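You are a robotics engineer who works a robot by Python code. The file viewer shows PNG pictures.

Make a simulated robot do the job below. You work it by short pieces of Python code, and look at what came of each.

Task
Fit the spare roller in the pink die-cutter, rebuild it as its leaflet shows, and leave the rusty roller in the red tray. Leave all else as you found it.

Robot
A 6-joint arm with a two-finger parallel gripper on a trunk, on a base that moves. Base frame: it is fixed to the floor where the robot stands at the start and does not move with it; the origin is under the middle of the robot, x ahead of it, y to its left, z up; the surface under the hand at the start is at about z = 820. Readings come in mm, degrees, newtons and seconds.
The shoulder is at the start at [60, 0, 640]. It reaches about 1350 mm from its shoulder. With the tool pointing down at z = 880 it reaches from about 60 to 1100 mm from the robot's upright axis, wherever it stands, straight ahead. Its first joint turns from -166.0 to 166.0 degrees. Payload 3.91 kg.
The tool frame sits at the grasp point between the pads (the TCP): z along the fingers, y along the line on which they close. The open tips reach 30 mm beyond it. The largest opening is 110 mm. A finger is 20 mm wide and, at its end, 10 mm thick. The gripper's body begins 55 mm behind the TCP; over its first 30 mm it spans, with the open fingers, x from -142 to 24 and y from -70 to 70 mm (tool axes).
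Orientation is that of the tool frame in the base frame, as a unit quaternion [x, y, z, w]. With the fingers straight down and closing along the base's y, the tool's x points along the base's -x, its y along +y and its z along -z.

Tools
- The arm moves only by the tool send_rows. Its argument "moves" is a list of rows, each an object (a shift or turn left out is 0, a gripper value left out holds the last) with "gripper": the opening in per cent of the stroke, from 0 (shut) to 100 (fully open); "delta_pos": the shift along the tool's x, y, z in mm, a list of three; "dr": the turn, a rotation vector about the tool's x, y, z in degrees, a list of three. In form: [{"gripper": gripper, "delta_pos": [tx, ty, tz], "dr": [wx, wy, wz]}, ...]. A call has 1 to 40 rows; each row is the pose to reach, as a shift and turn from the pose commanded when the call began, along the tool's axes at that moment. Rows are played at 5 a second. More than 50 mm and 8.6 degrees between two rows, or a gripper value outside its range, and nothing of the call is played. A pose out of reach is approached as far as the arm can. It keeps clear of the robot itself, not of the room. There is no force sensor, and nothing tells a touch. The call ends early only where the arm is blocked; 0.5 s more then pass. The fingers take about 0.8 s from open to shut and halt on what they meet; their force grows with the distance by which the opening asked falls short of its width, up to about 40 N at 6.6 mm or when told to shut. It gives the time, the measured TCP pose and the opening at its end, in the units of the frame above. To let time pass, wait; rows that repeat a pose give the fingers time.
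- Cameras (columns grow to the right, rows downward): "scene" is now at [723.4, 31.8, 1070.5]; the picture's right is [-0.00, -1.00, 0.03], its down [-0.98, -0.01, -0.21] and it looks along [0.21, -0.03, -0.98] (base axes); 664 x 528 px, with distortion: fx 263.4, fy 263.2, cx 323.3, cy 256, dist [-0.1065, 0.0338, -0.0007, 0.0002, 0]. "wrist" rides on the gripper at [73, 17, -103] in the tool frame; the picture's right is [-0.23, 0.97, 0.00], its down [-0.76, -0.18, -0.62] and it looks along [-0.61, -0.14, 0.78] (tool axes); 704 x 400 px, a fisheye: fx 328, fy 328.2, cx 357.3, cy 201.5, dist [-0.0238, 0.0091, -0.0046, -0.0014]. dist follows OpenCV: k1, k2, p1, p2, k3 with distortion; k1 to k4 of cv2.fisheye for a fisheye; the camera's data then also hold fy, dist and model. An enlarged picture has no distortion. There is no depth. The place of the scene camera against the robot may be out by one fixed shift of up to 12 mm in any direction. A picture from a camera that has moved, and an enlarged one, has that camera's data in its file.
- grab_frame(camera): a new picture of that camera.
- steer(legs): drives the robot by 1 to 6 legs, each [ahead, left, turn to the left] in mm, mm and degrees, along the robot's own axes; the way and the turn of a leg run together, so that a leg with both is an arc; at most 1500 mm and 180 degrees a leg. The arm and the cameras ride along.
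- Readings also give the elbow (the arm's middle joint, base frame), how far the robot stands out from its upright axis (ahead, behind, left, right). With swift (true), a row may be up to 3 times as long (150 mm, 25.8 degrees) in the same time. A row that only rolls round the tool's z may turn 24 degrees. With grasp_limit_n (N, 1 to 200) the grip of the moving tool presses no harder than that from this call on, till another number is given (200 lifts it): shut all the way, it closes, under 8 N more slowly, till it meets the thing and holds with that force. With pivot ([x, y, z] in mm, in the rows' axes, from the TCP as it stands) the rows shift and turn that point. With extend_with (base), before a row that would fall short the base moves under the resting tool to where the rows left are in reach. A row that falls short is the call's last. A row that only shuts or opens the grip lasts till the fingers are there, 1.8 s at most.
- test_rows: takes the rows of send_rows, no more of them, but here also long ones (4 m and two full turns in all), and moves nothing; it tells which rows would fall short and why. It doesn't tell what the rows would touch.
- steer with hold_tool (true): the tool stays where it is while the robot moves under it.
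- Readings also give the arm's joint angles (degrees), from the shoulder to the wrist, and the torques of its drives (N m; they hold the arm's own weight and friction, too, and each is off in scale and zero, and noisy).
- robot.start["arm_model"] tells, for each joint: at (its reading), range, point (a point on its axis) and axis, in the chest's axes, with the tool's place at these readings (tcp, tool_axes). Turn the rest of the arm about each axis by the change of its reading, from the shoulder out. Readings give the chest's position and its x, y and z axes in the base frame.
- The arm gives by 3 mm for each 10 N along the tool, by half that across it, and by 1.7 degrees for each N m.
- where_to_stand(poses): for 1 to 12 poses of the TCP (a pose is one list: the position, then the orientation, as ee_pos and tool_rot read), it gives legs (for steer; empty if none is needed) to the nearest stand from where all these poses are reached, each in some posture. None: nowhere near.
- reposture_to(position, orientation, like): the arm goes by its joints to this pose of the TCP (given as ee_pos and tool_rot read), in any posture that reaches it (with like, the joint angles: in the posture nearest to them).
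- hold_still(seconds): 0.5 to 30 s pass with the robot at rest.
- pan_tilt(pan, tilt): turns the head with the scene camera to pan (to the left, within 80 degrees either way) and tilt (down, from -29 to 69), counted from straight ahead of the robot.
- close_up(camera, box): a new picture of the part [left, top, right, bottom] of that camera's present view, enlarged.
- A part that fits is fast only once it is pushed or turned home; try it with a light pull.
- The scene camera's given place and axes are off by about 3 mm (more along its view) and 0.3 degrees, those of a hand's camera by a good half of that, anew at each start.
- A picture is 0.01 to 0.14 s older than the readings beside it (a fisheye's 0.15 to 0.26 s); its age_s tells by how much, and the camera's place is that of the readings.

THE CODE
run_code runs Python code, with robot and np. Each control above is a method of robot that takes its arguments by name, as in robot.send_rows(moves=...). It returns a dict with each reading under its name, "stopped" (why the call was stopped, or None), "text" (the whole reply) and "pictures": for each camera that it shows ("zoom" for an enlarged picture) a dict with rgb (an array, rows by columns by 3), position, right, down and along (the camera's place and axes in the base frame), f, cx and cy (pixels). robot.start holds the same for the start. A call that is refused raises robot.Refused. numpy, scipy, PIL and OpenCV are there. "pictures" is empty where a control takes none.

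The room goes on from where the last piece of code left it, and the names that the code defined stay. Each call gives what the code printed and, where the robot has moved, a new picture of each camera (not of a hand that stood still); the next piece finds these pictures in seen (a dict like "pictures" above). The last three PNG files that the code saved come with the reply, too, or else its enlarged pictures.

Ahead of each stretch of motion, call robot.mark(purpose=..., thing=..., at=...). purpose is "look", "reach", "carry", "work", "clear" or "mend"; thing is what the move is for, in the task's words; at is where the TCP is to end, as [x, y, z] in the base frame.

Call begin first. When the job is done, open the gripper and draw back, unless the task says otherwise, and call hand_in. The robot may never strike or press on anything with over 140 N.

Request:
begin()

```text
The code runs in /workdir/runs/start0.
clock: 0.0
ee_pos: [592.6, 34.2, 1036.6]
tool_rot: [0.0, 1.0, 0.0, -0.001]
opening: 109.9
joint angles: [-3.7, -6.2, 0.0, 100.3, 0.0, 85.9, 3.7]
joint torques: [-0.24, -19.33, -0.21, -20.9, -0.01, -0.21, -0.08]
elbow: [41.0, -3.5, 1235.3]
robot x, y, heading: [-0.9, -0.7, 0.0]
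stands out: [736.0, 305.0, 305.0, 305.0]
chest position: [60.8, 0.3, 639.6]
chest axes: [[1.0, 0.0, -0.0025], [0.0, 1.0, -0.0001], [0.0025, 0.0001, 1.0]]
head pan, tilt: [-1.6, -12.2]
at 0 s; pictures: scene, wrist
```

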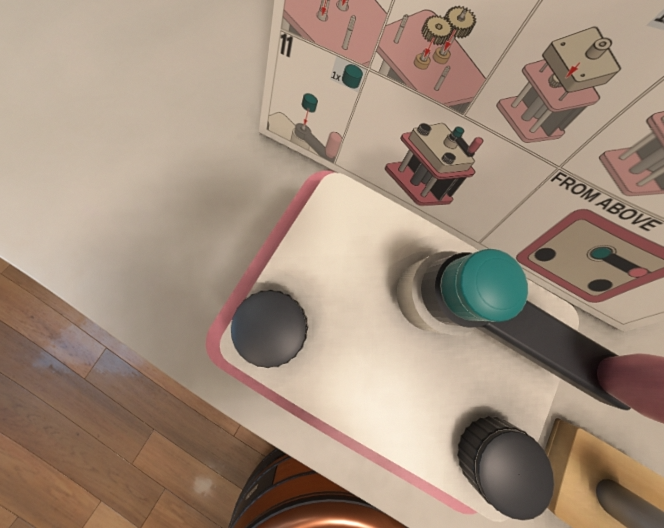

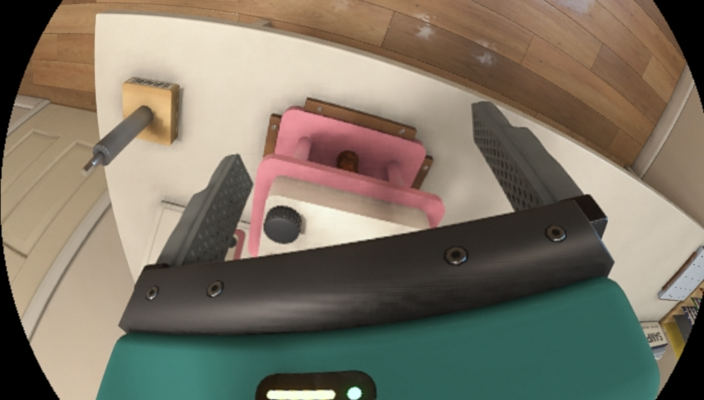

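```python
import pprint
s=robot.start
for k,v in s.items():
    if k=='pictures':
        for c,p in v.items():
            print(c,{kk:(vv if kk!='rgb' else vv.shape) for kk,vv in p.items()})
    else:
        print(k, v)
print([m for m in dir(robot) if not m.startswith('_')])
```

```text
stopped None
text clock: 0.0
ee_pos: [592.6, 34.2, 1036.6]
tool_rot: [0.0, 1.0, 0.0, -0.001]
opening: 109.9
joint angles: [-3.7, -6.2, 0.0, 100.3, 0.0, 85.9, 3.7]
joint torques: [-0.24, -19.33, -0.21, -20.9, -0.01, -0.21, -0.08]
elbow: [41.0, -3.5, 1235.3]
robot x, y, heading: [-0.9, -0.7, 0.0]
stands out: [736.0, 305.0, 305.0, 305.0]
chest position: [60.8, 0.3, 639.6]
chest axes: [[1.0, 0.0, -0.0025], [0.0, 1.0, -0.0001], [0.0025, 0.0001, 1.0]]
head pan, tilt: [-1.6, -12.2]
clock 0.0
ee_pos [592.6, 34.2, 1036.6]
tool_rot [0.0, 1.0, 0.0, -0.001]
opening 109.9
joint angles [-3.7, -6.2, 0.0, 100.3, 0.0, 85.9, 3.7]
joint torques [-0.24, -19.33, -0.21, -20.9, -0.01, -0.21, -0.08]
elbow [41.0, -3.5, 1235.3]
robot x, y, heading [-0.9, -0.7, 0.0]
stands out [736.0, 305.0, 305.0, 305.0]
chest position [60.8, 0.3, 639.6]
chest axes [[1.0, 0.0, -0.0025], [0.0, 1.0, -0.0001], [0.0025, 0.0001, 1.0]]
head pan, tilt [-1.6, -12.2]
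scene {'position': array([ 723.4,   31.8, 1070.5]), 'right': array([-1.000e-04, -9.996e-01,  2.830e-02]), 'down': array([-0.9778, -0.0059, -0.2095]), 'along': array([ 0.2096, -0.0277, -0.9774]), 'f': 263.4, 'cx': 323.3, 'cy': 256.0, 'fy': 263.2, 'dist': array([-0.1065,  0.0338, -0.0007,  0.0002,  0.    ]), 'model': 'radial', 'age_s': 0.039, 'rgb': (528, 664, 3)}
wrist {'position': array([ 519.9,   52.2, 1137. ]), 'right': array([ 2.275e-01,  9.737e-01, -1.000e-04]), 'down': array([ 0.7622, -0.1781,  0.6224]), 'along': array([ 0.6061, -0.1417, -0.7827]), 'f': 328.0, 'cx': 357.3, 'cy': 201.5, 'fy': 328.2, 'dist': array([-0.0238,  0.0091, -0.0046, -0.0014]), 'model': 'fisheye', 'age_s': 0.225, 'rgb': (400, 704, 3)}
arm_model {'at': [-3.71, -6.23, 0.0, 100.26, -0.01, 85.89, 3.72], 'range': [[-164.0, 164.0], [-84.0, 118.0], [0.0, 0.0], [2.0, 147.0], [-164.0, 164.0], [-115.0, 115.0], [-172.0, 172.0]], 'point': [[-1.2, 0.0, -149.3], [-1.6, -0.1, 0.7], [-21.3, -1.3, 177.4], [-21.4, -1.3, 594.9], [156.0, 10.2, 629.2], [526.5, 34.2, 604.0], [526.8, 34.2, 534.0]], 'axis': [[0.0025, 0.0001, -1.0], [-0.0648, 0.9979, -0.0001], [0.0, 0.0, 0.0], [-0.0648, 0.9979, -0.0001], [0.9956, 0.0646, -0.0677], [-0.0648, 0.9979, -0.0002], [0.004, 0.0, -1.0]], 'slides': [False, False, False, False, False, False, False], 'tcp': [527.3, 34.3, 399.0], 'tool_axes': [[-1.0, 0.0001, -0.004], [0.0001, 1.0, 0.0], [0.004, 0.0, -1.0]]}
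['Refused', 'start']
at 0 s; pictures: none, as the robot has not moved
```

```python
from PIL import Image
import cv2
def save(p,name,scale=1):
    im=Image.fromarray(p['rgb'] if isinstance(p,dict) else p)
    if scale!=1: im=im.resize((int(im.width*scale),int(im.height*scale)),Image.LANCZOS)
    im.save(name)
r=robot.close_up(camera='scene',box=[250,0,480,183])
print(r['text']); z=r['pictures']['zoom']; print({k:(v if k!='rgb' else v.shape) for k,v in z.items()})
r=robot.close_up(camera='scene',box=[434,0,664,183])
r=robot.close_up(camera='wrist',box=[230,80,470,260])
```

```text
2.55 times; it has an f, cx and cy of its own
{'position': array([ 723.4,   31.8, 1070.5]), 'right': array([-1.000e-04, -9.996e-01,  2.830e-02]), 'down': array([-0.9778, -0.0059, -0.2095]), 'along': array([ 0.2096, -0.0277, -0.9774]), 'f': 672.5, 'cx': 215.7, 'cy': 711.8, 'age_s': 0.039, 'rgb': (524, 664, 3)}
at 0 s; pictures: 002_zoom.png, 003_zoom.png, 004_zoom.png
```

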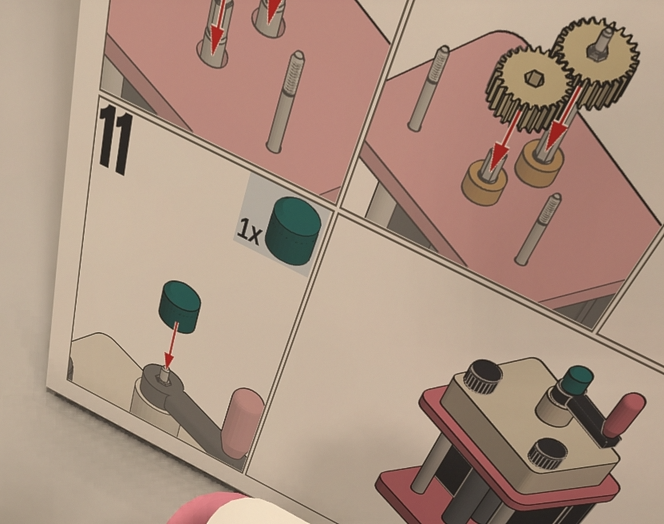

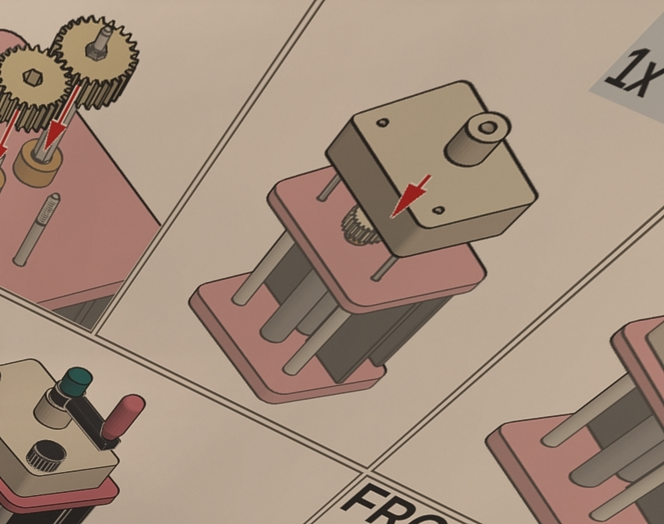

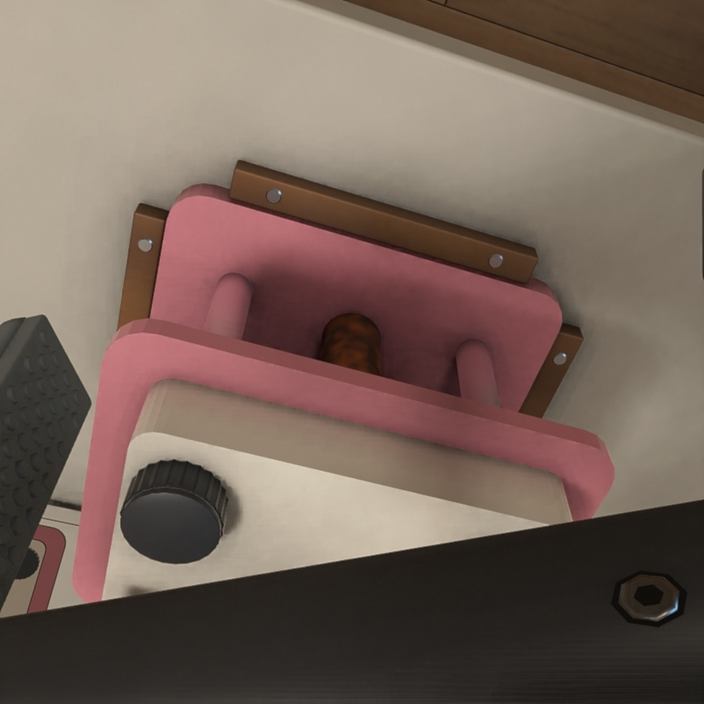

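```python
robot.mark(purpose="look",thing="leaflet",at=[592.6,34.2,1036.6])
r=robot.pan_tilt(pan=-15,tilt=-29)
print(r['text'])
for c,p in r['pictures'].items(): print(c,{kk:(vv if kk!='rgb' else vv.shape) for kk,vv in p.items()})
```

```text
clock: 1.2
ee_pos: [592.7, 34.3, 1036.5]
tool_rot: [0.0, 1.0, 0.0, -0.001]
opening: 109.9
joint angles: [-3.7, -6.2, 0.0, 100.2, 0.0, 85.9, 3.7]
joint torques: [-0.16, -19.32, -0.25, -21.02, -0.04, -0.21, -0.1]
elbow: [41.0, -3.5, 1235.3]
robot x, y, heading: [-0.9, -0.7, 0.0]
stands out: [756.0, 305.0, 305.0, 305.0]
chest position: [60.8, 0.3, 639.6]
chest axes: [[1.0, 0.0, -0.0025], [0.0, 1.0, -0.0001], [0.0025, 0.0001, 1.0]]
head pan, tilt: [-15.1, -28.6]
at 1 s; pictures: scene, wrist
```

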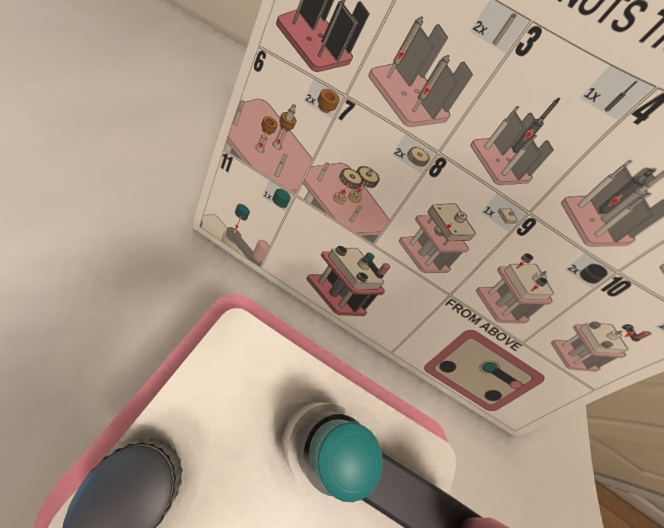

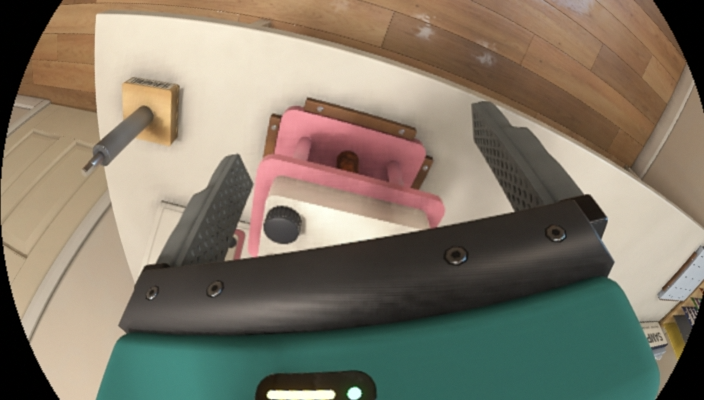

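```python
for c,p in seen.items(): print(c,{kk:(vv if kk!='rgb' else vv.shape) for kk,vv in p.items()})
S1=seen['scene']
r=robot.close_up(camera='scene',box=[230,0,480,150])
r=robot.close_up(camera='scene',box=[440,20,664,260])
r=robot.close_up(camera='scene',box=[210,50,440,250])
```

```text
scene {'position': array([ 748.4,   14.4, 1089.7]), 'right': array([ 4.000e-04, -9.656e-01,  2.601e-01]), 'down': array([-0.8789, -0.1244, -0.4605]), 'along': array([ 0.477 , -0.2284, -0.8487]), 'f': 263.4, 'cx': 323.3, 'cy': 256.0, 'fy': 263.2, 'dist': array([-0.1065,  0.0338, -0.0007,  0.0002,  0.    ]), 'model': 'radial', 'age_s': 0.026, 'rgb': (528, 664, 3)}
wrist {'position': array([ 520.1,   52.3, 1136.9]), 'right': array([ 2.275e-01,  9.737e-01, -4.000e-04]), 'down': array([ 0.7628, -0.178 ,  0.6217]), 'along': array([ 0.6054, -0.1418, -0.7833]), 'f': 328.0, 'cx': 357.3, 'cy': 201.5, 'fy': 328.2, 'dist': array([-0.0238,  0.0091, -0.0046, -0.0014]), 'model': 'fisheye', 'age_s': 0.245, 'rgb': (400, 704, 3)}
at 1 s; pictures: 007_zoom.png, 008_zoom.png, 009_zoom.png
```

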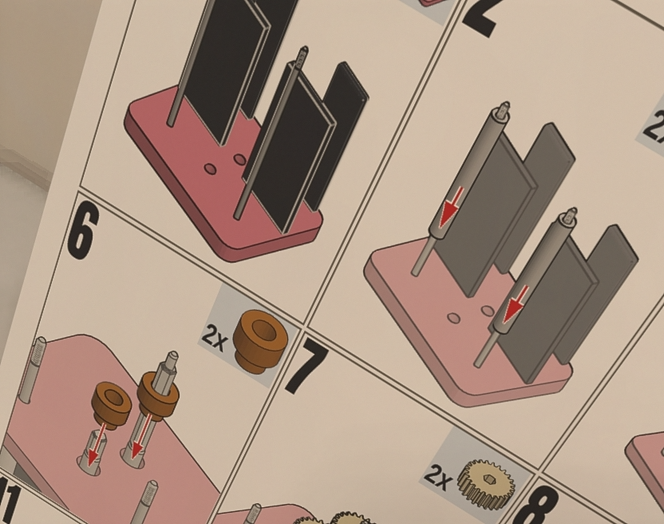

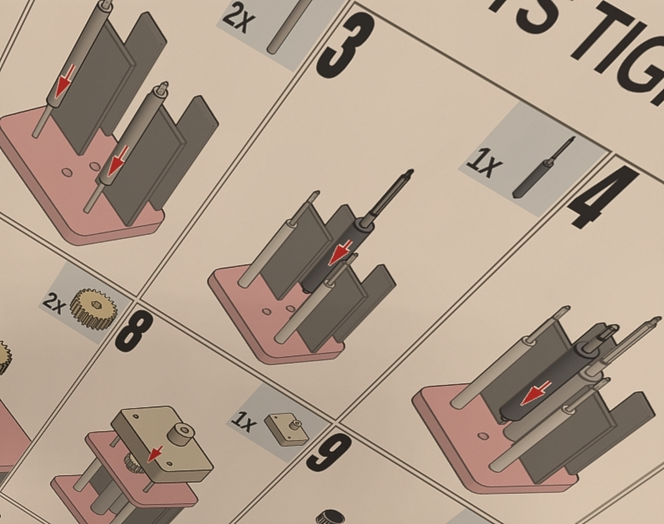

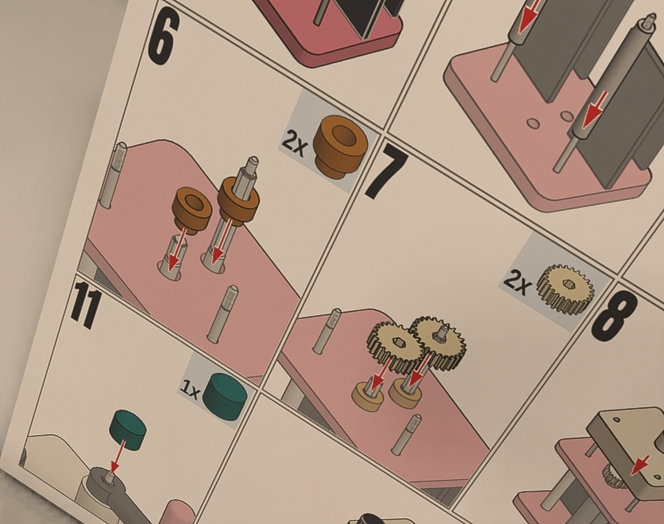

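```python
from scipy.spatial.transform import Rotation as Rot, Slerp
import time, json
state={'r':r}
def Rdown(yaw):
    # yaw: heading (deg) of the tool's -x axis in the base frame
    return Rot.from_euler('z',yaw,degrees=True)*Rot.from_quat([0,1,0,0])
last=robot.start
def pose(r=None):
    r=r or last
    return np.array(r['ee_pos'],float), Rot.from_quat(r['tool_rot'])
cmd=[np.array([592.7,34.3,1036.5]),Rot.from_quat([0,1,0,-0.001]),100.0]
def plan(wps,step=45,ang=8.0,start=None):
    p0,R0,g0=start or cmd
    rows=[];pp,Rp,gp=p0,R0,g0
    for w in wps:
        p=np.array(w.get('p',pp),float);R=w.get('R',Rp);g=w.get('g',gp)
        st=w.get('step',step);an=w.get('ang',ang)
        n=max(1,int(np.ceil(np.linalg.norm(p-pp)/st-1e-6)),int(np.ceil(np.degrees((Rp.inv()*R).magnitude())/an-1e-6)),w.get('n',1))
        rv=(Rp.inv()*R).as_rotvec()
        for i in range(1,n+1):
            t=i/n
            pi=pp+(p-pp)*t;Ri=Rp*Rot.from_rotvec(rv*t)
            gi=gp+(g-gp)*t if w.get('gramp',False) else g
            rows.append({'gripper':float(np.clip(gi,0,100)),'delta_pos':[float(x) for x in R0.inv().apply(pi-p0)],'dr':[float(x) for x in np.degrees((R0.inv()*Ri).as_rotvec())]})
        pp,Rp,gp=p,R,g
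    return rows,[pp,Rp,gp]
def go(wps,verbose=True,step=45,ang=8.0,**kw):
    global last,cmd
    rows,end=plan(wps,step,ang)
    assert len(rows)<=40,len(rows)
    r=robot.send_rows(moves=rows,**kw)
    last=r
    p,R=pose(r)
    if r['stopped']:
        print('STOPPED',r['stopped']); print(r['text'])
        cmd=[p,R,end[2]]
    else: cmd=end
    if verbose: print('t',r['clock'],'pos',p,'err',np.round(p-end[0],1),'rot err',np.round(np.degrees((R*end[1].inv()).as_rotvec()),2),'open',r['opening'],'J',r['joint angles'],'T',r['joint torques'])
    return r
robot.mark(purpose="look",thing="leaflet and table",at=[520,80,1290])
r=go([{'p':[520,80,1290],'R':Rdown(-32)}])
print(r['text'])
r2=robot.pan_tilt(pan=0,tilt=-20)
```

```text
t 3.0 pos [ 517.9   79.4 1287.9] err [-2.1 -0.6 -2.1] rot err [ 0.08 -0.14 -0.16] open 109.9 J [-10.0, -6.5, 0.0, 73.1, 0.0, 113.2, 42.1] T [-0.04, -16.76, -0.18, -18.04, -0.15, -0.18, -0.04]
clock: 3.0
ee_pos: [517.9, 79.4, 1287.9]
tool_rot: [0.277, 0.961, 0.001, 0.001]
opening: 109.9
joint angles: [-10.0, -6.5, 0.0, 73.1, 0.0, 113.2, 42.1]
joint torques: [-0.04, -16.76, -0.18, -18.04, -0.15, -0.18, -0.04]
elbow: [39.2, -5.8, 1232.2]
joints allow a turn about the tool's z of: [90.0, -180.0]
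robot x, y, heading: [-0.9, -0.7, 0.0]
stands out: [666.0, 305.0, 305.0, 305.0]
chest position: [60.7, 0.3, 639.6]
chest axes: [[1.0, 0.0, -0.0023], [0.0, 1.0, -0.0002], [0.0023, 0.0002, 1.0]]
head pan, tilt: [-15.1, -28.6]
at 4 s; pictures: scene, wrist
```

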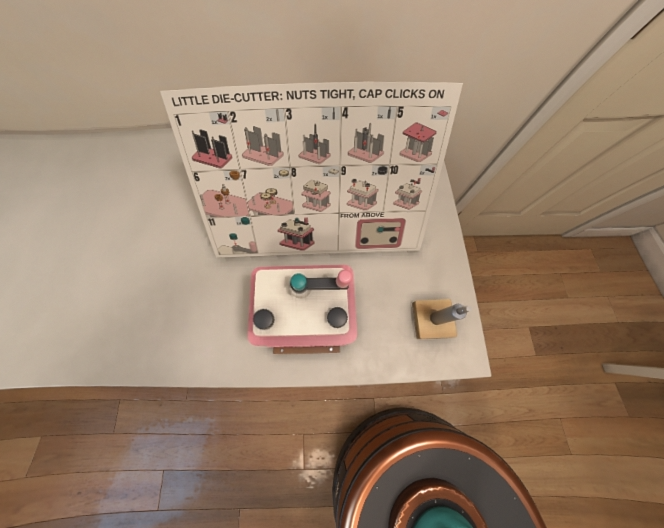

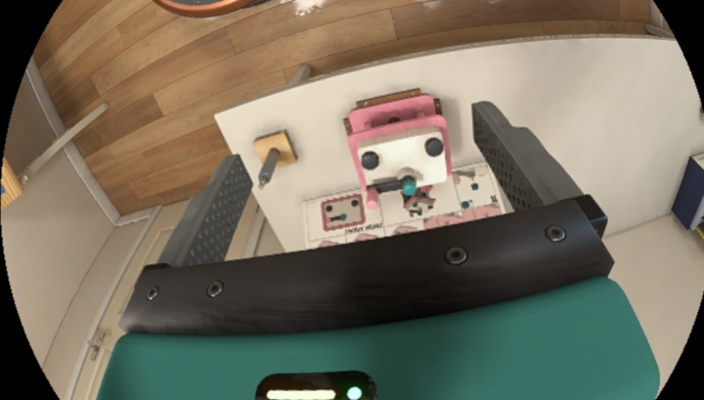

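```python
S2=seen['scene'];W2=seen['wrist']
for c,p in seen.items(): print(c,{kk:(vv if kk!='rgb' else vv.shape) for kk,vv in p.items()})
Z={}
def zoom(cam,box,name=None):
    r=robot.close_up(camera=cam,box=[int(b) for b in box]); z=r['pictures']['zoom']
    if name: Z[name]=z
    return z
zoom('scene',[165,100,285,200],'l1');zoom('scene',[265,100,375,190],'l2');zoom('scene',[345,100,455,190],'l3')
```

```text
scene {'position': array([ 640.1,    4.2, 1330.6]), 'right': array([-5.290e-01, -8.486e-01,  2.000e-04]), 'down': array([-0.7969,  0.4967, -0.3438]), 'along': array([ 0.2916, -0.182 , -0.9391]), 'f': 263.4, 'cx': 323.3, 'cy': 256.0, 'fy': 263.2, 'dist': array([-0.1065,  0.0338, -0.0007,  0.0002,  0.    ]), 'model': 'radial', 'age_s': 0.025, 'rgb': (528, 664, 3)}
wrist {'position': array([ 465.3,  133.4, 1390.5]), 'right': array([7.082e-01, 7.060e-01, 1.000e-04]), 'down': array([ 0.5505, -0.5524,  0.6259]), 'along': array([ 0.442 , -0.4431, -0.7799]), 'f': 328.0, 'cx': 357.3, 'cy': 201.5, 'fy': 328.2, 'dist': array([-0.0238,  0.0091, -0.0046, -0.0014]), 'model': 'fisheye', 'age_s': 0.244, 'rgb': (400, 704, 3)}
at 4 s; pictures: 013_zoom.png, 014_zoom.png, 015_zoom.png
```

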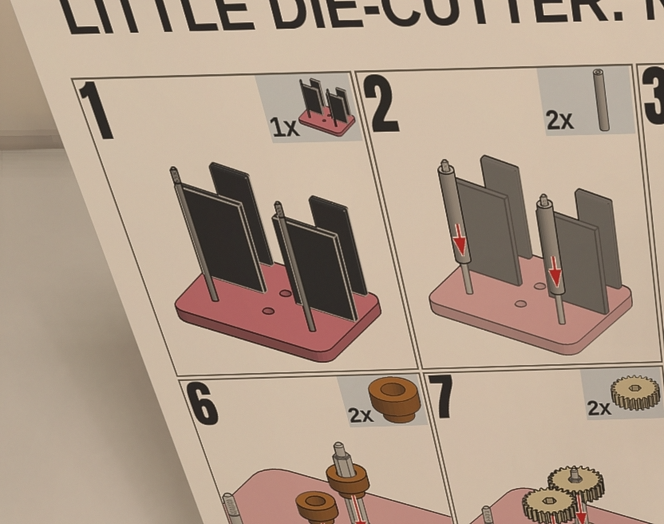

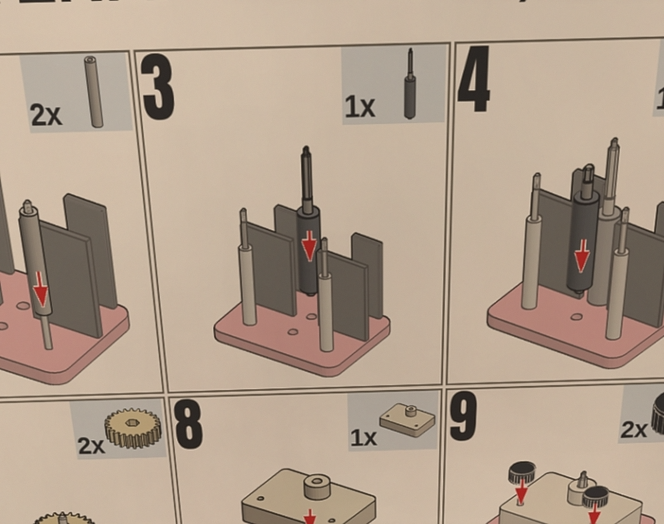

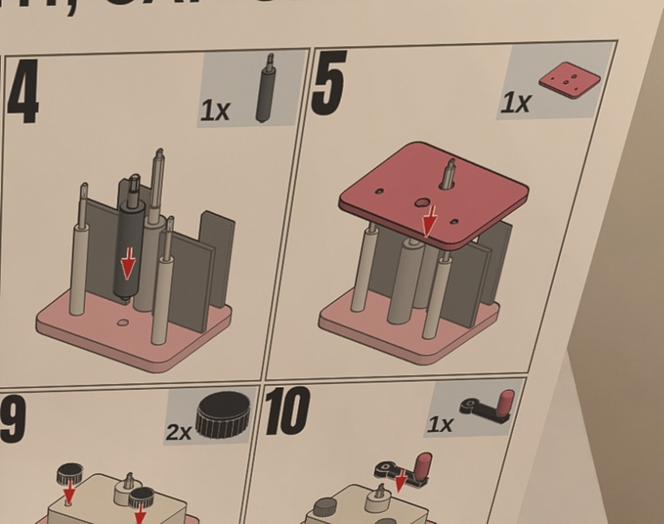

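```python
zoom('scene',[280,160,440,260],'l4');zoom('scene',[235,255,375,365],'m1');zoom('scene',[390,270,500,360],'sp1')
```

```text
at 4 s; pictures: 016_zoom.png, 017_zoom.png, 018_zoom.png
```

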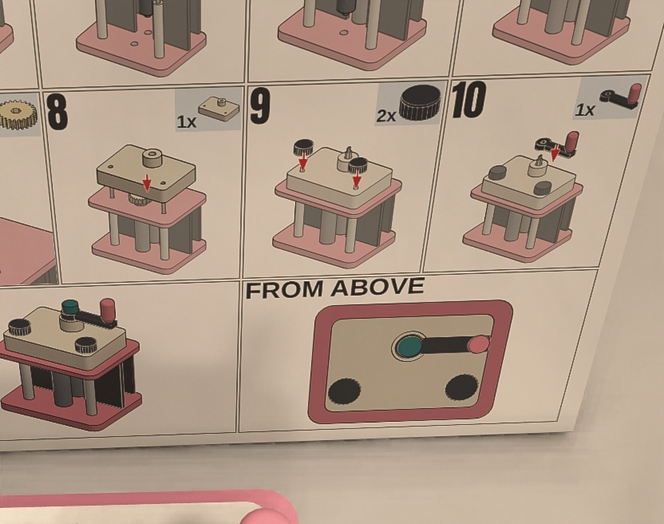

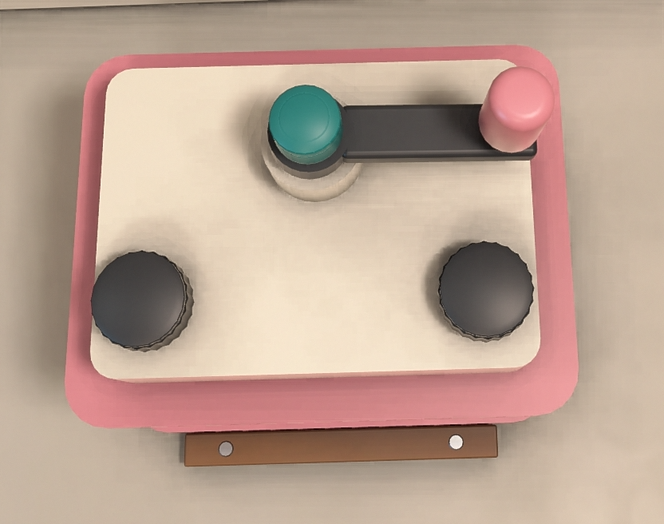

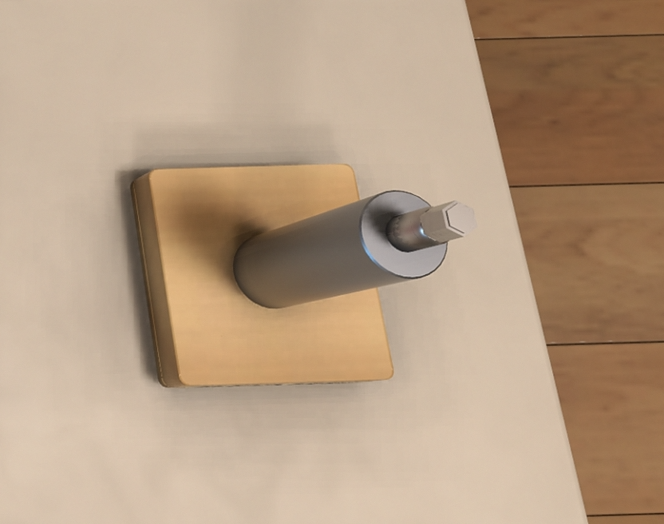

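```python
robot.mark(purpose="look",thing="red tray",at=[518,79,1288])
r2=robot.pan_tilt(pan=55,tilt=-10)
print(r2['text'])
```

```text
clock: 5.8
ee_pos: [517.7, 79.3, 1287.7]
tool_rot: [0.275, 0.962, 0.001, 0.001]
opening: 109.9
joint angles: [-10.0, -6.6, 0.0, 73.1, -0.1, 113.1, 41.9]
joint torques: [-0.07, -15.84, -0.2, -18.45, -0.04, -0.18, -0.08]
elbow: [38.5, -2.3, 1232.8]
robot x, y, heading: [-0.9, -0.7, 0.0]
stands out: [682.0, 305.0, 305.0, 305.0]
chest position: [60.6, 0.3, 639.6]
chest axes: [[1.0, 0.0, -0.0022], [0.0, 1.0, -0.0002], [0.0022, 0.0002, 1.0]]
head pan, tilt: [54.9, -10.0]
at 6 s; pictures: scene, wrist
```

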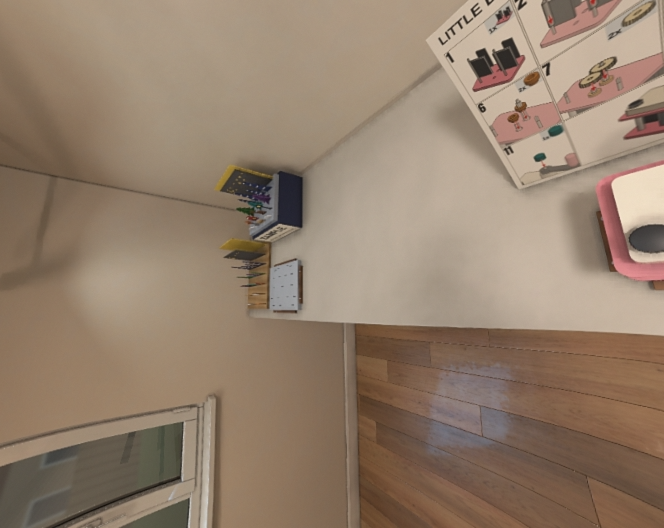

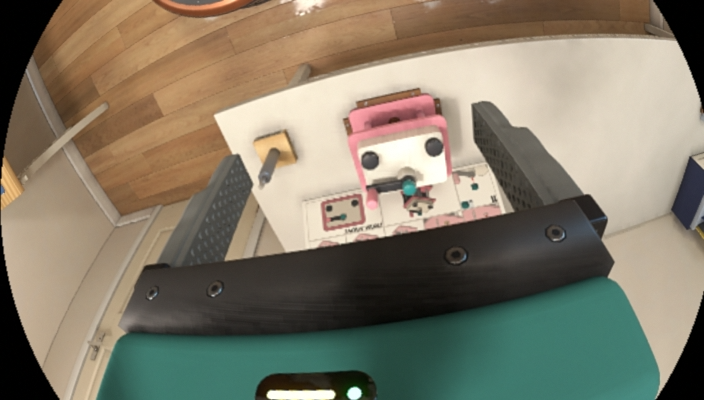

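```python
S3=seen['scene']
zoom('scene',[190,150,390,330],'left')
zoom('wrist',[0,60,140,260],'wl')
r2=robot.pan_tilt(pan=-65,tilt=15)
```

```text
at 8 s; pictures: scene, wrist, 021_zoom.png, 022_zoom.png
```

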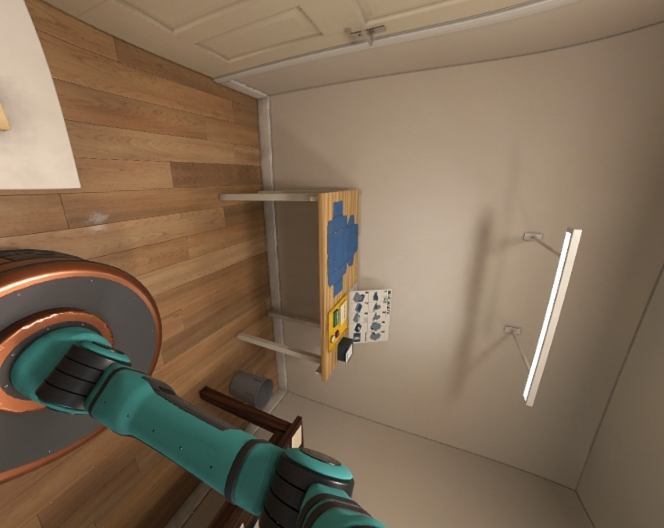

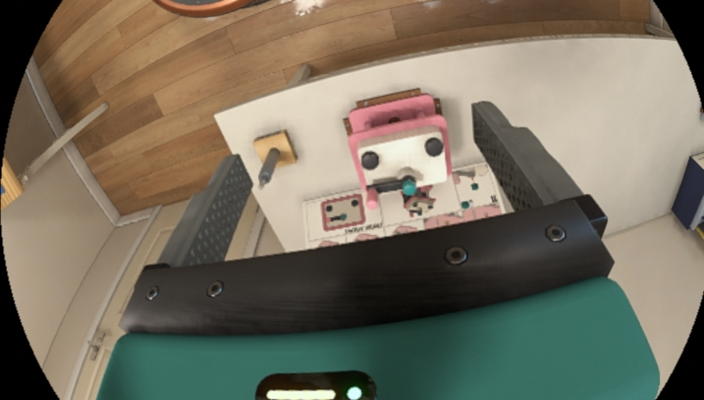

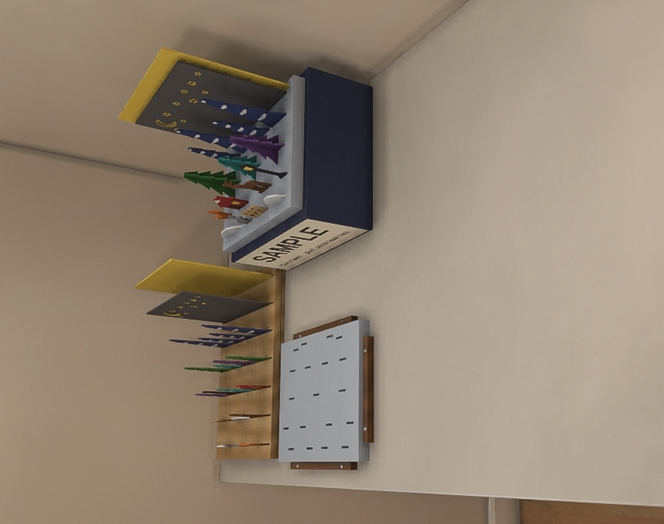

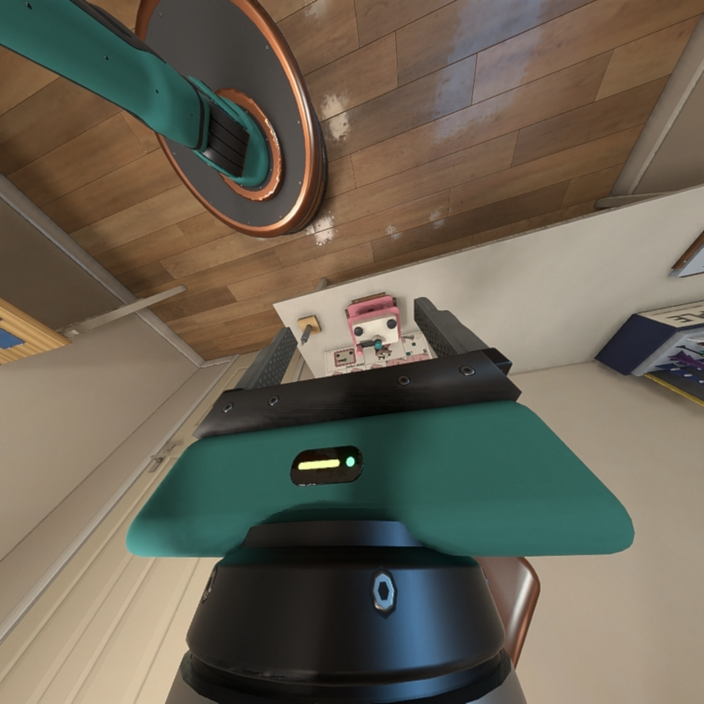

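```python
S4=seen['scene']
zoom('scene',[290,170,420,390],'right')
zoom('scene',[190,370,390,528],'right2')
r2=robot.pan_tilt(pan=20,tilt=69)
```

```text
at 9 s; pictures: scene, wrist, 025_zoom.png, 026_zoom.png
```

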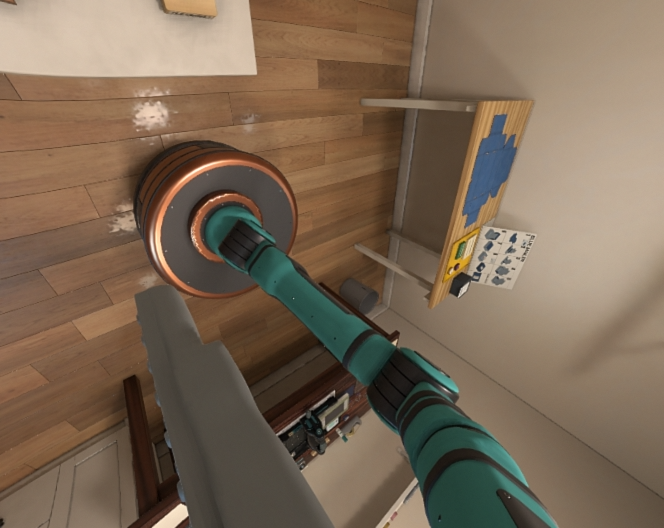

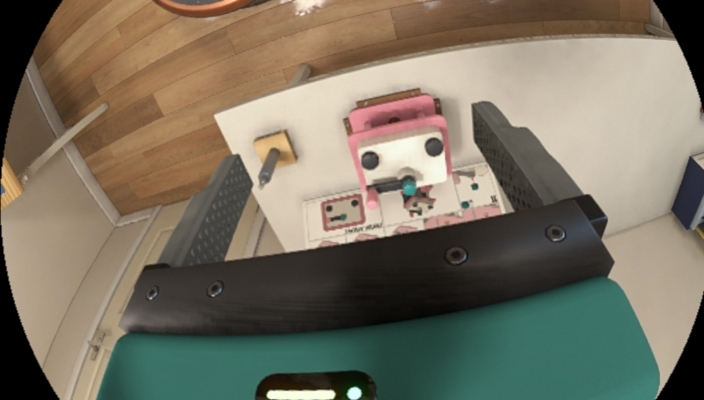

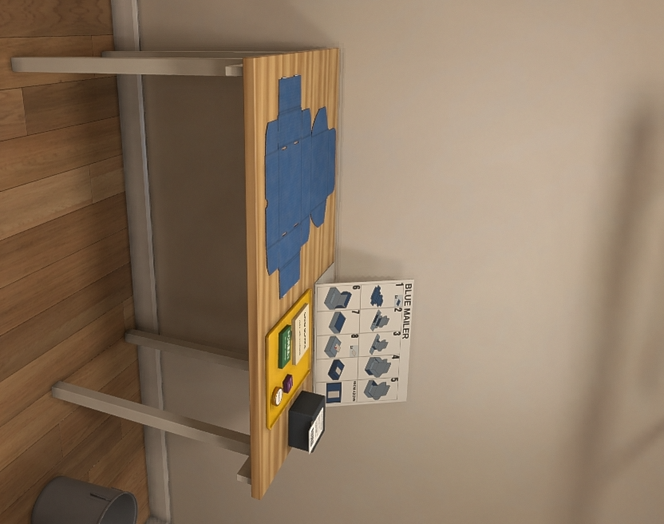

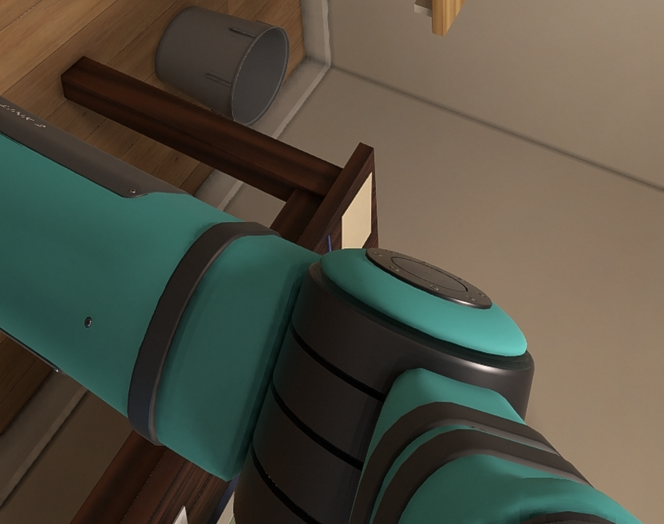

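```python
S5=seen['scene']
print({kk:(vv if kk!='rgb' else vv.shape) for kk,vv in S5.items()})
zoom('scene',[250,350,410,490],'back')
zoom('scene',[80,400,260,528],'back2')
```

```text
{'position': array([5.302e+02, 8.000e-01, 1.339e+03]), 'right': array([-0.4194, -0.6696,  0.613 ]), 'down': array([-0.5463,  0.7255,  0.4187]), 'along': array([-0.725 , -0.1593, -0.6701]), 'f': 263.4, 'cx': 323.3, 'cy': 256.0, 'fy': 263.2, 'dist': array([-0.1065,  0.0338, -0.0007,  0.0002,  0.    ]), 'model': 'radial', 'age_s': 0.038, 'rgb': (528, 664, 3)}
at 9 s; pictures: 029_zoom.png, 030_zoom.png
```

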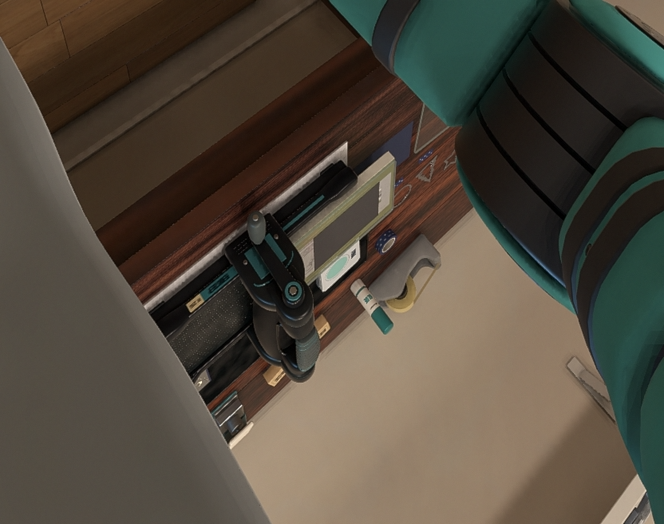

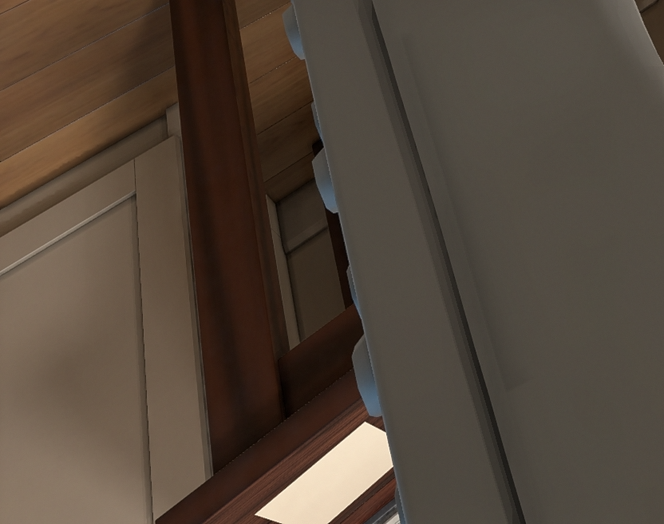

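```python
r2=robot.pan_tilt(pan=78,tilt=40)
```

```text
at 12 s; pictures: scene, wrist
```

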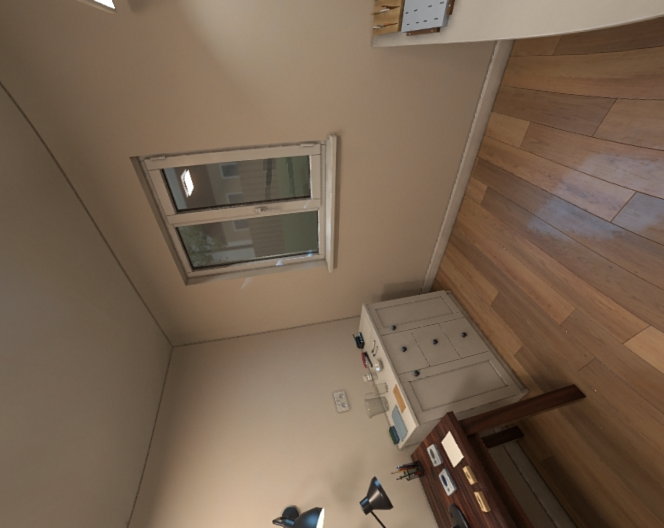

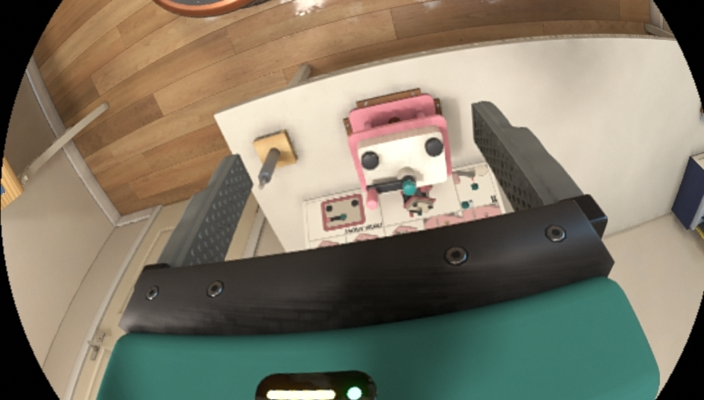

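```python
S6=seen['scene']
zoom('scene',[320,300,460,460],'side')
zoom('scene',[380,400,540,528],'side2')
```

```text
at 12 s; pictures: 033_zoom.png, 034_zoom.png
```

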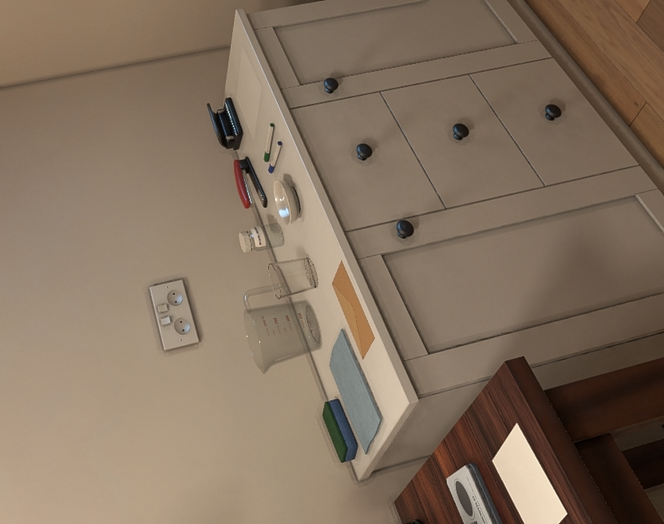

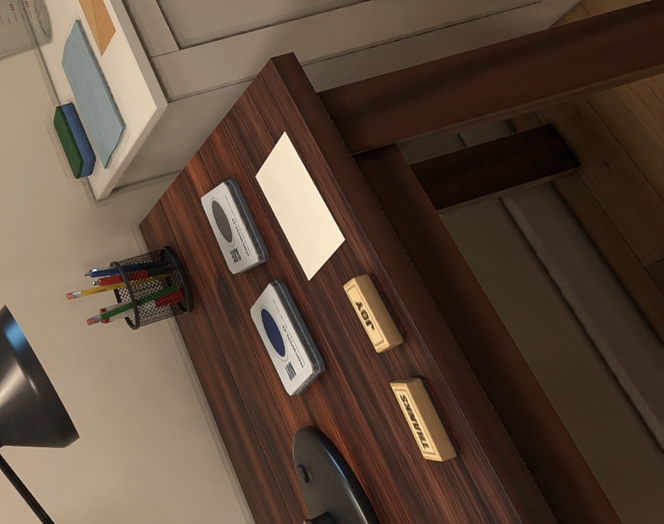

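```python
print(r2['text'], r2['stopped'])
last=r2
S0=robot.start['pictures']['scene'];W0=robot.start['pictures']['wrist']
def camR(c): 
    M=np.array([c['right'],c['down'],c['along']]).T
    U,_,Vt=np.linalg.svd(M);return U@Vt
def norm_pts(c,px):
    px=np.atleast_2d(np.array(px,float))
    K=np.array([[c['f'],0,c['cx']],[0,c.get('fy',c['f']),c['cy']],[0,0,1]])
    if c.get('dist') is None: return (px-K[:2,2])/np.diag(K)[:2]
    if c['model']=='fisheye': return cv2.fisheye.undistortPoints(px[:,None,:],K,np.array(c['dist']))[:,0]
    return cv2.undistortPointsIter(px[:,None,:],K,np.array(c['dist']),None,None,(3,100,1e-9))[:,0]
def rays(c,px):
    n=norm_pts(c,px);d=np.c_[n,np.ones(len(n))]@camR(c).T
    return d/np.linalg.norm(d,axis=1,keepdims=True)
def proj(c,P):
    P=np.atleast_2d(np.array(P,float));X=(P-c['position'])@camR(c)
    K=np.array([[c['f'],0,c['cx']],[0,c.get('fy',c['f']),c['cy']],[0,0,1]])
    if c.get('dist') is None: return X[:,:2]/X[:,2:]*np.diag(K)[:2]+K[:2,2]
    if c['model']=='fisheye': return cv2.fisheye.projectPoints(X[:,None,:],np.zeros(3),np.zeros(3),K,np.array(c['dist']))[0][:,0]
    return cv2.projectPoints(X,np.zeros(3),np.zeros(3),K,np.array(c['dist']))[0][:,0]
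def onz(c,px,z):
    d=rays(c,px);return c['position']+d*((z-c['position'][2])/d[:,2:3])
def tri(obs):
    A=np.zeros((3,3));b=np.zeros(3)
    for c,px in obs:
        d=rays(c,px)[0];M=np.eye(3)-np.outer(d,d);A+=M;b+=M@c['position']
    P=np.linalg.solve(A,b)
    res=[round(float(np.linalg.norm(np.cross(P-c['position'],rays(c,px)[0]))),2) for c,px in obs]
    return np.round(P,1),res
np.set_printoptions(suppress=True,precision=2,linewidth=160)
print('table front',onz(S2,[[0,389],[250,386],[491,376]],820))
print('table right',onz(S2,[[491,376],[460,218],[447,166]],820))
print('table back',onz(S2,[[0,131],[160,127]],820))
print('leaflet foot',onz(S2,[[217,258],[420,250]],820))
m=Z['m1']
print('cap',tri([(S0,[493,285]),(S1,[349,460]),(m,[305,119]),(W2,[409,189])]))
print('nutL',tri([(S0,[268,328]),(m,[139,299]),(W2,[434,147])]))
print('nutR',tri([(S0,[514,474]),(m,[488,289]),(W2,[370,161]),(W0,[282,227])]))
print('handle',tri([(m,[520,95]),(W2,[372,204])]))
print('spare top',tri([(Z['sp1'],[461,218]),(W2,[261,185]),(W0,[86,170])]))
for S in (S0,S1,S2,S3,S4,S5,S6): print(S['position'],S['right'],S['along'])
```

```text
clock: 12.1
ee_pos: [517.7, 79.3, 1287.7]
tool_rot: [0.275, 0.962, 0.001, 0.001]
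opening: 109.9
joint angles: [-10.0, -6.6, 0.0, 73.1, -0.1, 113.1, 41.9]
joint torques: [-0.19, -15.91, -0.03, -18.38, -0.03, -0.12, -0.1]
elbow: [38.5, -2.3, 1232.8]
robot x, y, heading: [-0.9, -0.7, 0.0]
stands out: [630.0, 305.0, 305.0, 305.0]
chest position: [60.6, 0.3, 639.6]
chest axes: [[1.0, 0.0, -0.0022], [0.0, 1.0, -0.0002], [0.0022, 0.0002, 1.0]]
head pan, tilt: [78.0, 39.9] None
table front [[ 892.57  556.17  820.  ]
 [ 656.83  149.08  820.  ]
 [ 431.39 -233.55  820.  ]]
table right [[ 431.39 -233.55  820.  ]
 [ 713.25 -403.73  820.  ]
 [ 837.7  -476.65  820.  ]]
table back [[1579.48  467.09  820.  ]
 [1347.6    83.65  820.  ]]
leaflet foot [[ 912.58   96.57  820.  ]
 [ 702.08 -275.15  820.  ]]
cap (array([729.5, -17.5, 998.4]), [1.98, 0.86, 3.41, 3.4])
nutL (array([717. ,  50.1, 964.5]), [0.41, 3.11, 3.5])
nutR (array([664.2, -38. , 967.7]), [3.35, 3.32, 1.06, 2.27])
handle (array([ 701.7,  -69.2, 1009.2]), [2.27, 2.27])
spare top (array([ 573.8, -208.4,  950.2]), [0.58, 1.17, 0.76])
[ 723.4   31.8 1070.5] [-0.   -1.    0.03] [ 0.21 -0.03 -0.98]
[ 748.4   14.4 1089.7] [ 0.   -0.97  0.26] [ 0.48 -0.23 -0.85]
[ 640.1    4.2 1330.6] [-0.53 -0.85  0.  ] [ 0.29 -0.18 -0.94]
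[ 668.2   79.5 1362.8] [-0.3  -0.49 -0.82] [ 0.58  0.59 -0.56]
[ 538.4  -44.5 1373.5] [-0.23 -0.36  0.91] [-0.68 -0.61 -0.41]
[ 530.2    0.8 1339. ] [-0.42 -0.67  0.61] [-0.72 -0.16 -0.67]
[ 600.   137.9 1398.1] [-0.11 -0.18 -0.98] [-0.15  0.98 -0.16]
at 12 s; pictures: none, as the robot has not moved
```

```python
robot.mark(purpose="look",thing="pink die-cutter",at=[518,79,1288])
r2=robot.pan_tilt(pan=0,tilt=14)
print(r2['text']); last=r2
```

```text
clock: 14.1
ee_pos: [517.8, 79.3, 1287.8]
tool_rot: [0.275, 0.962, 0.001, 0.001]
opening: 109.9
joint angles: [-10.0, -6.6, 0.0, 73.1, -0.1, 113.1, 41.9]
joint torques: [-0.23, -16.07, -0.29, -18.12, -0.09, -0.16, -0.12]
elbow: [38.5, -2.3, 1232.8]
robot x, y, heading: [-0.9, -0.7, 0.0]
stands out: [637.0, 305.0, 305.0, 305.0]
chest position: [60.6, 0.3, 639.6]
chest axes: [[1.0, 0.0, -0.0022], [0.0, 1.0, -0.0002], [0.0022, 0.0002, 1.0]]
head pan, tilt: [-0.1, 14.0]
at 14 s; pictures: scene, wrist
```

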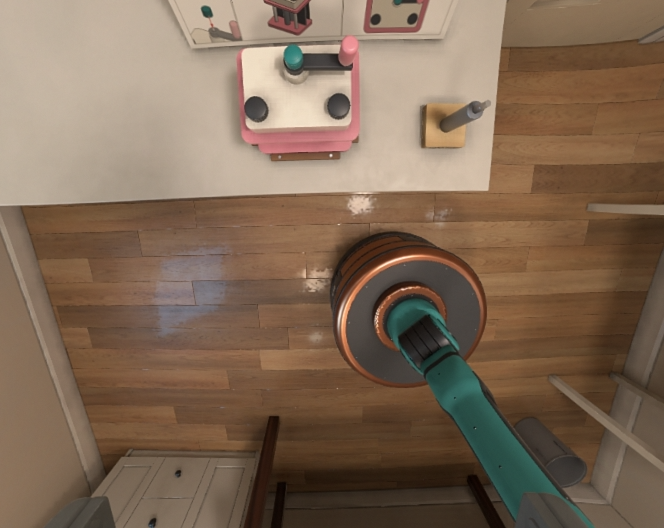

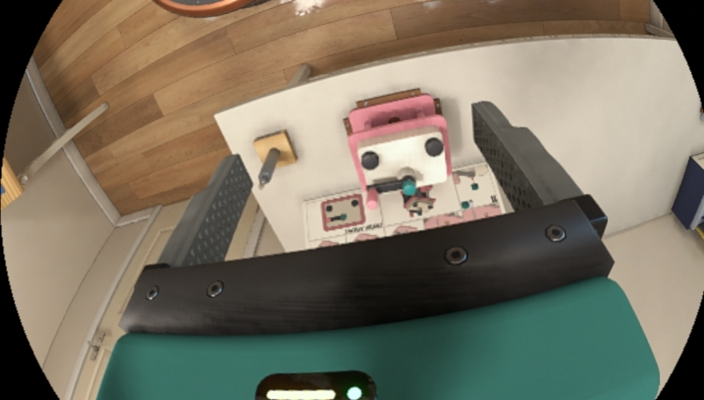

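```python
import pickle
V={}
def snap(name):
    global last
    s=robot.grab_frame(camera='scene');w=robot.grab_frame(camera='wrist')
    V[name]={'p':np.array(last['ee_pos']),'q':np.array(last['tool_rot']),'open':last['opening'],'J':last['joint angles'],'scene':s['pictures']['scene'],'wrist':w['pictures']['wrist'],'z':{}}
    V['cur']=V[name]
    return V[name]
def zat(cam,P,half=None,mm=None,name=None,v=None):
    v=v or V['cur'];c=v[cam];H,Wd=c['rgb'].shape[:2]
    px=proj(c,P)[0]
    if half is None:
        half=max(mm/np.linalg.norm(np.array(P)-c['position'])*c['f'],20)
    hx=half;hy=half*(H/Wd if cam=='scene' else 1)
    x0=np.clip(px[0]-hx,0,Wd-2*hx);y0=np.clip(px[1]-hy,0,H-2*hy)
    z=zoom(cam,[x0,y0,x0+2*hx,y0+2*hy])
    v['z'][name or (cam[0]+str(len(v['z'])))]=z
    return z
def zbox(cam,box,name=None):
    v=V['cur'];z=zoom(cam,box);v['z'][name or (cam[0]+str(len(v['z'])))]=z;return z
v=snap('A')
print(v['scene']['position'],v['wrist']['position'])
zbox('scene',[160,0,320,127]);zbox('scene',[300,0,460,127]);zbox('scene',[400,60,520,160]);zbox('scene',[220,170,420,330])
zbox('wrist',[290,140,410,260]);zbox('wrist',[390,130,510,250]);zbox('wrist',[220,100,330,210]);zbox('wrist',[240,0,380,110])
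zbox('scene',[225,30,385,170],'sm');zbox('wrist',[330,80,470,220],'wm')
```

```text
[ 590.4   35.3 1312.8] [ 465.3  133.4 1390.5]
at 14 s; pictures: 046_zoom.png, 047_zoom.png, 048_zoom.png
```

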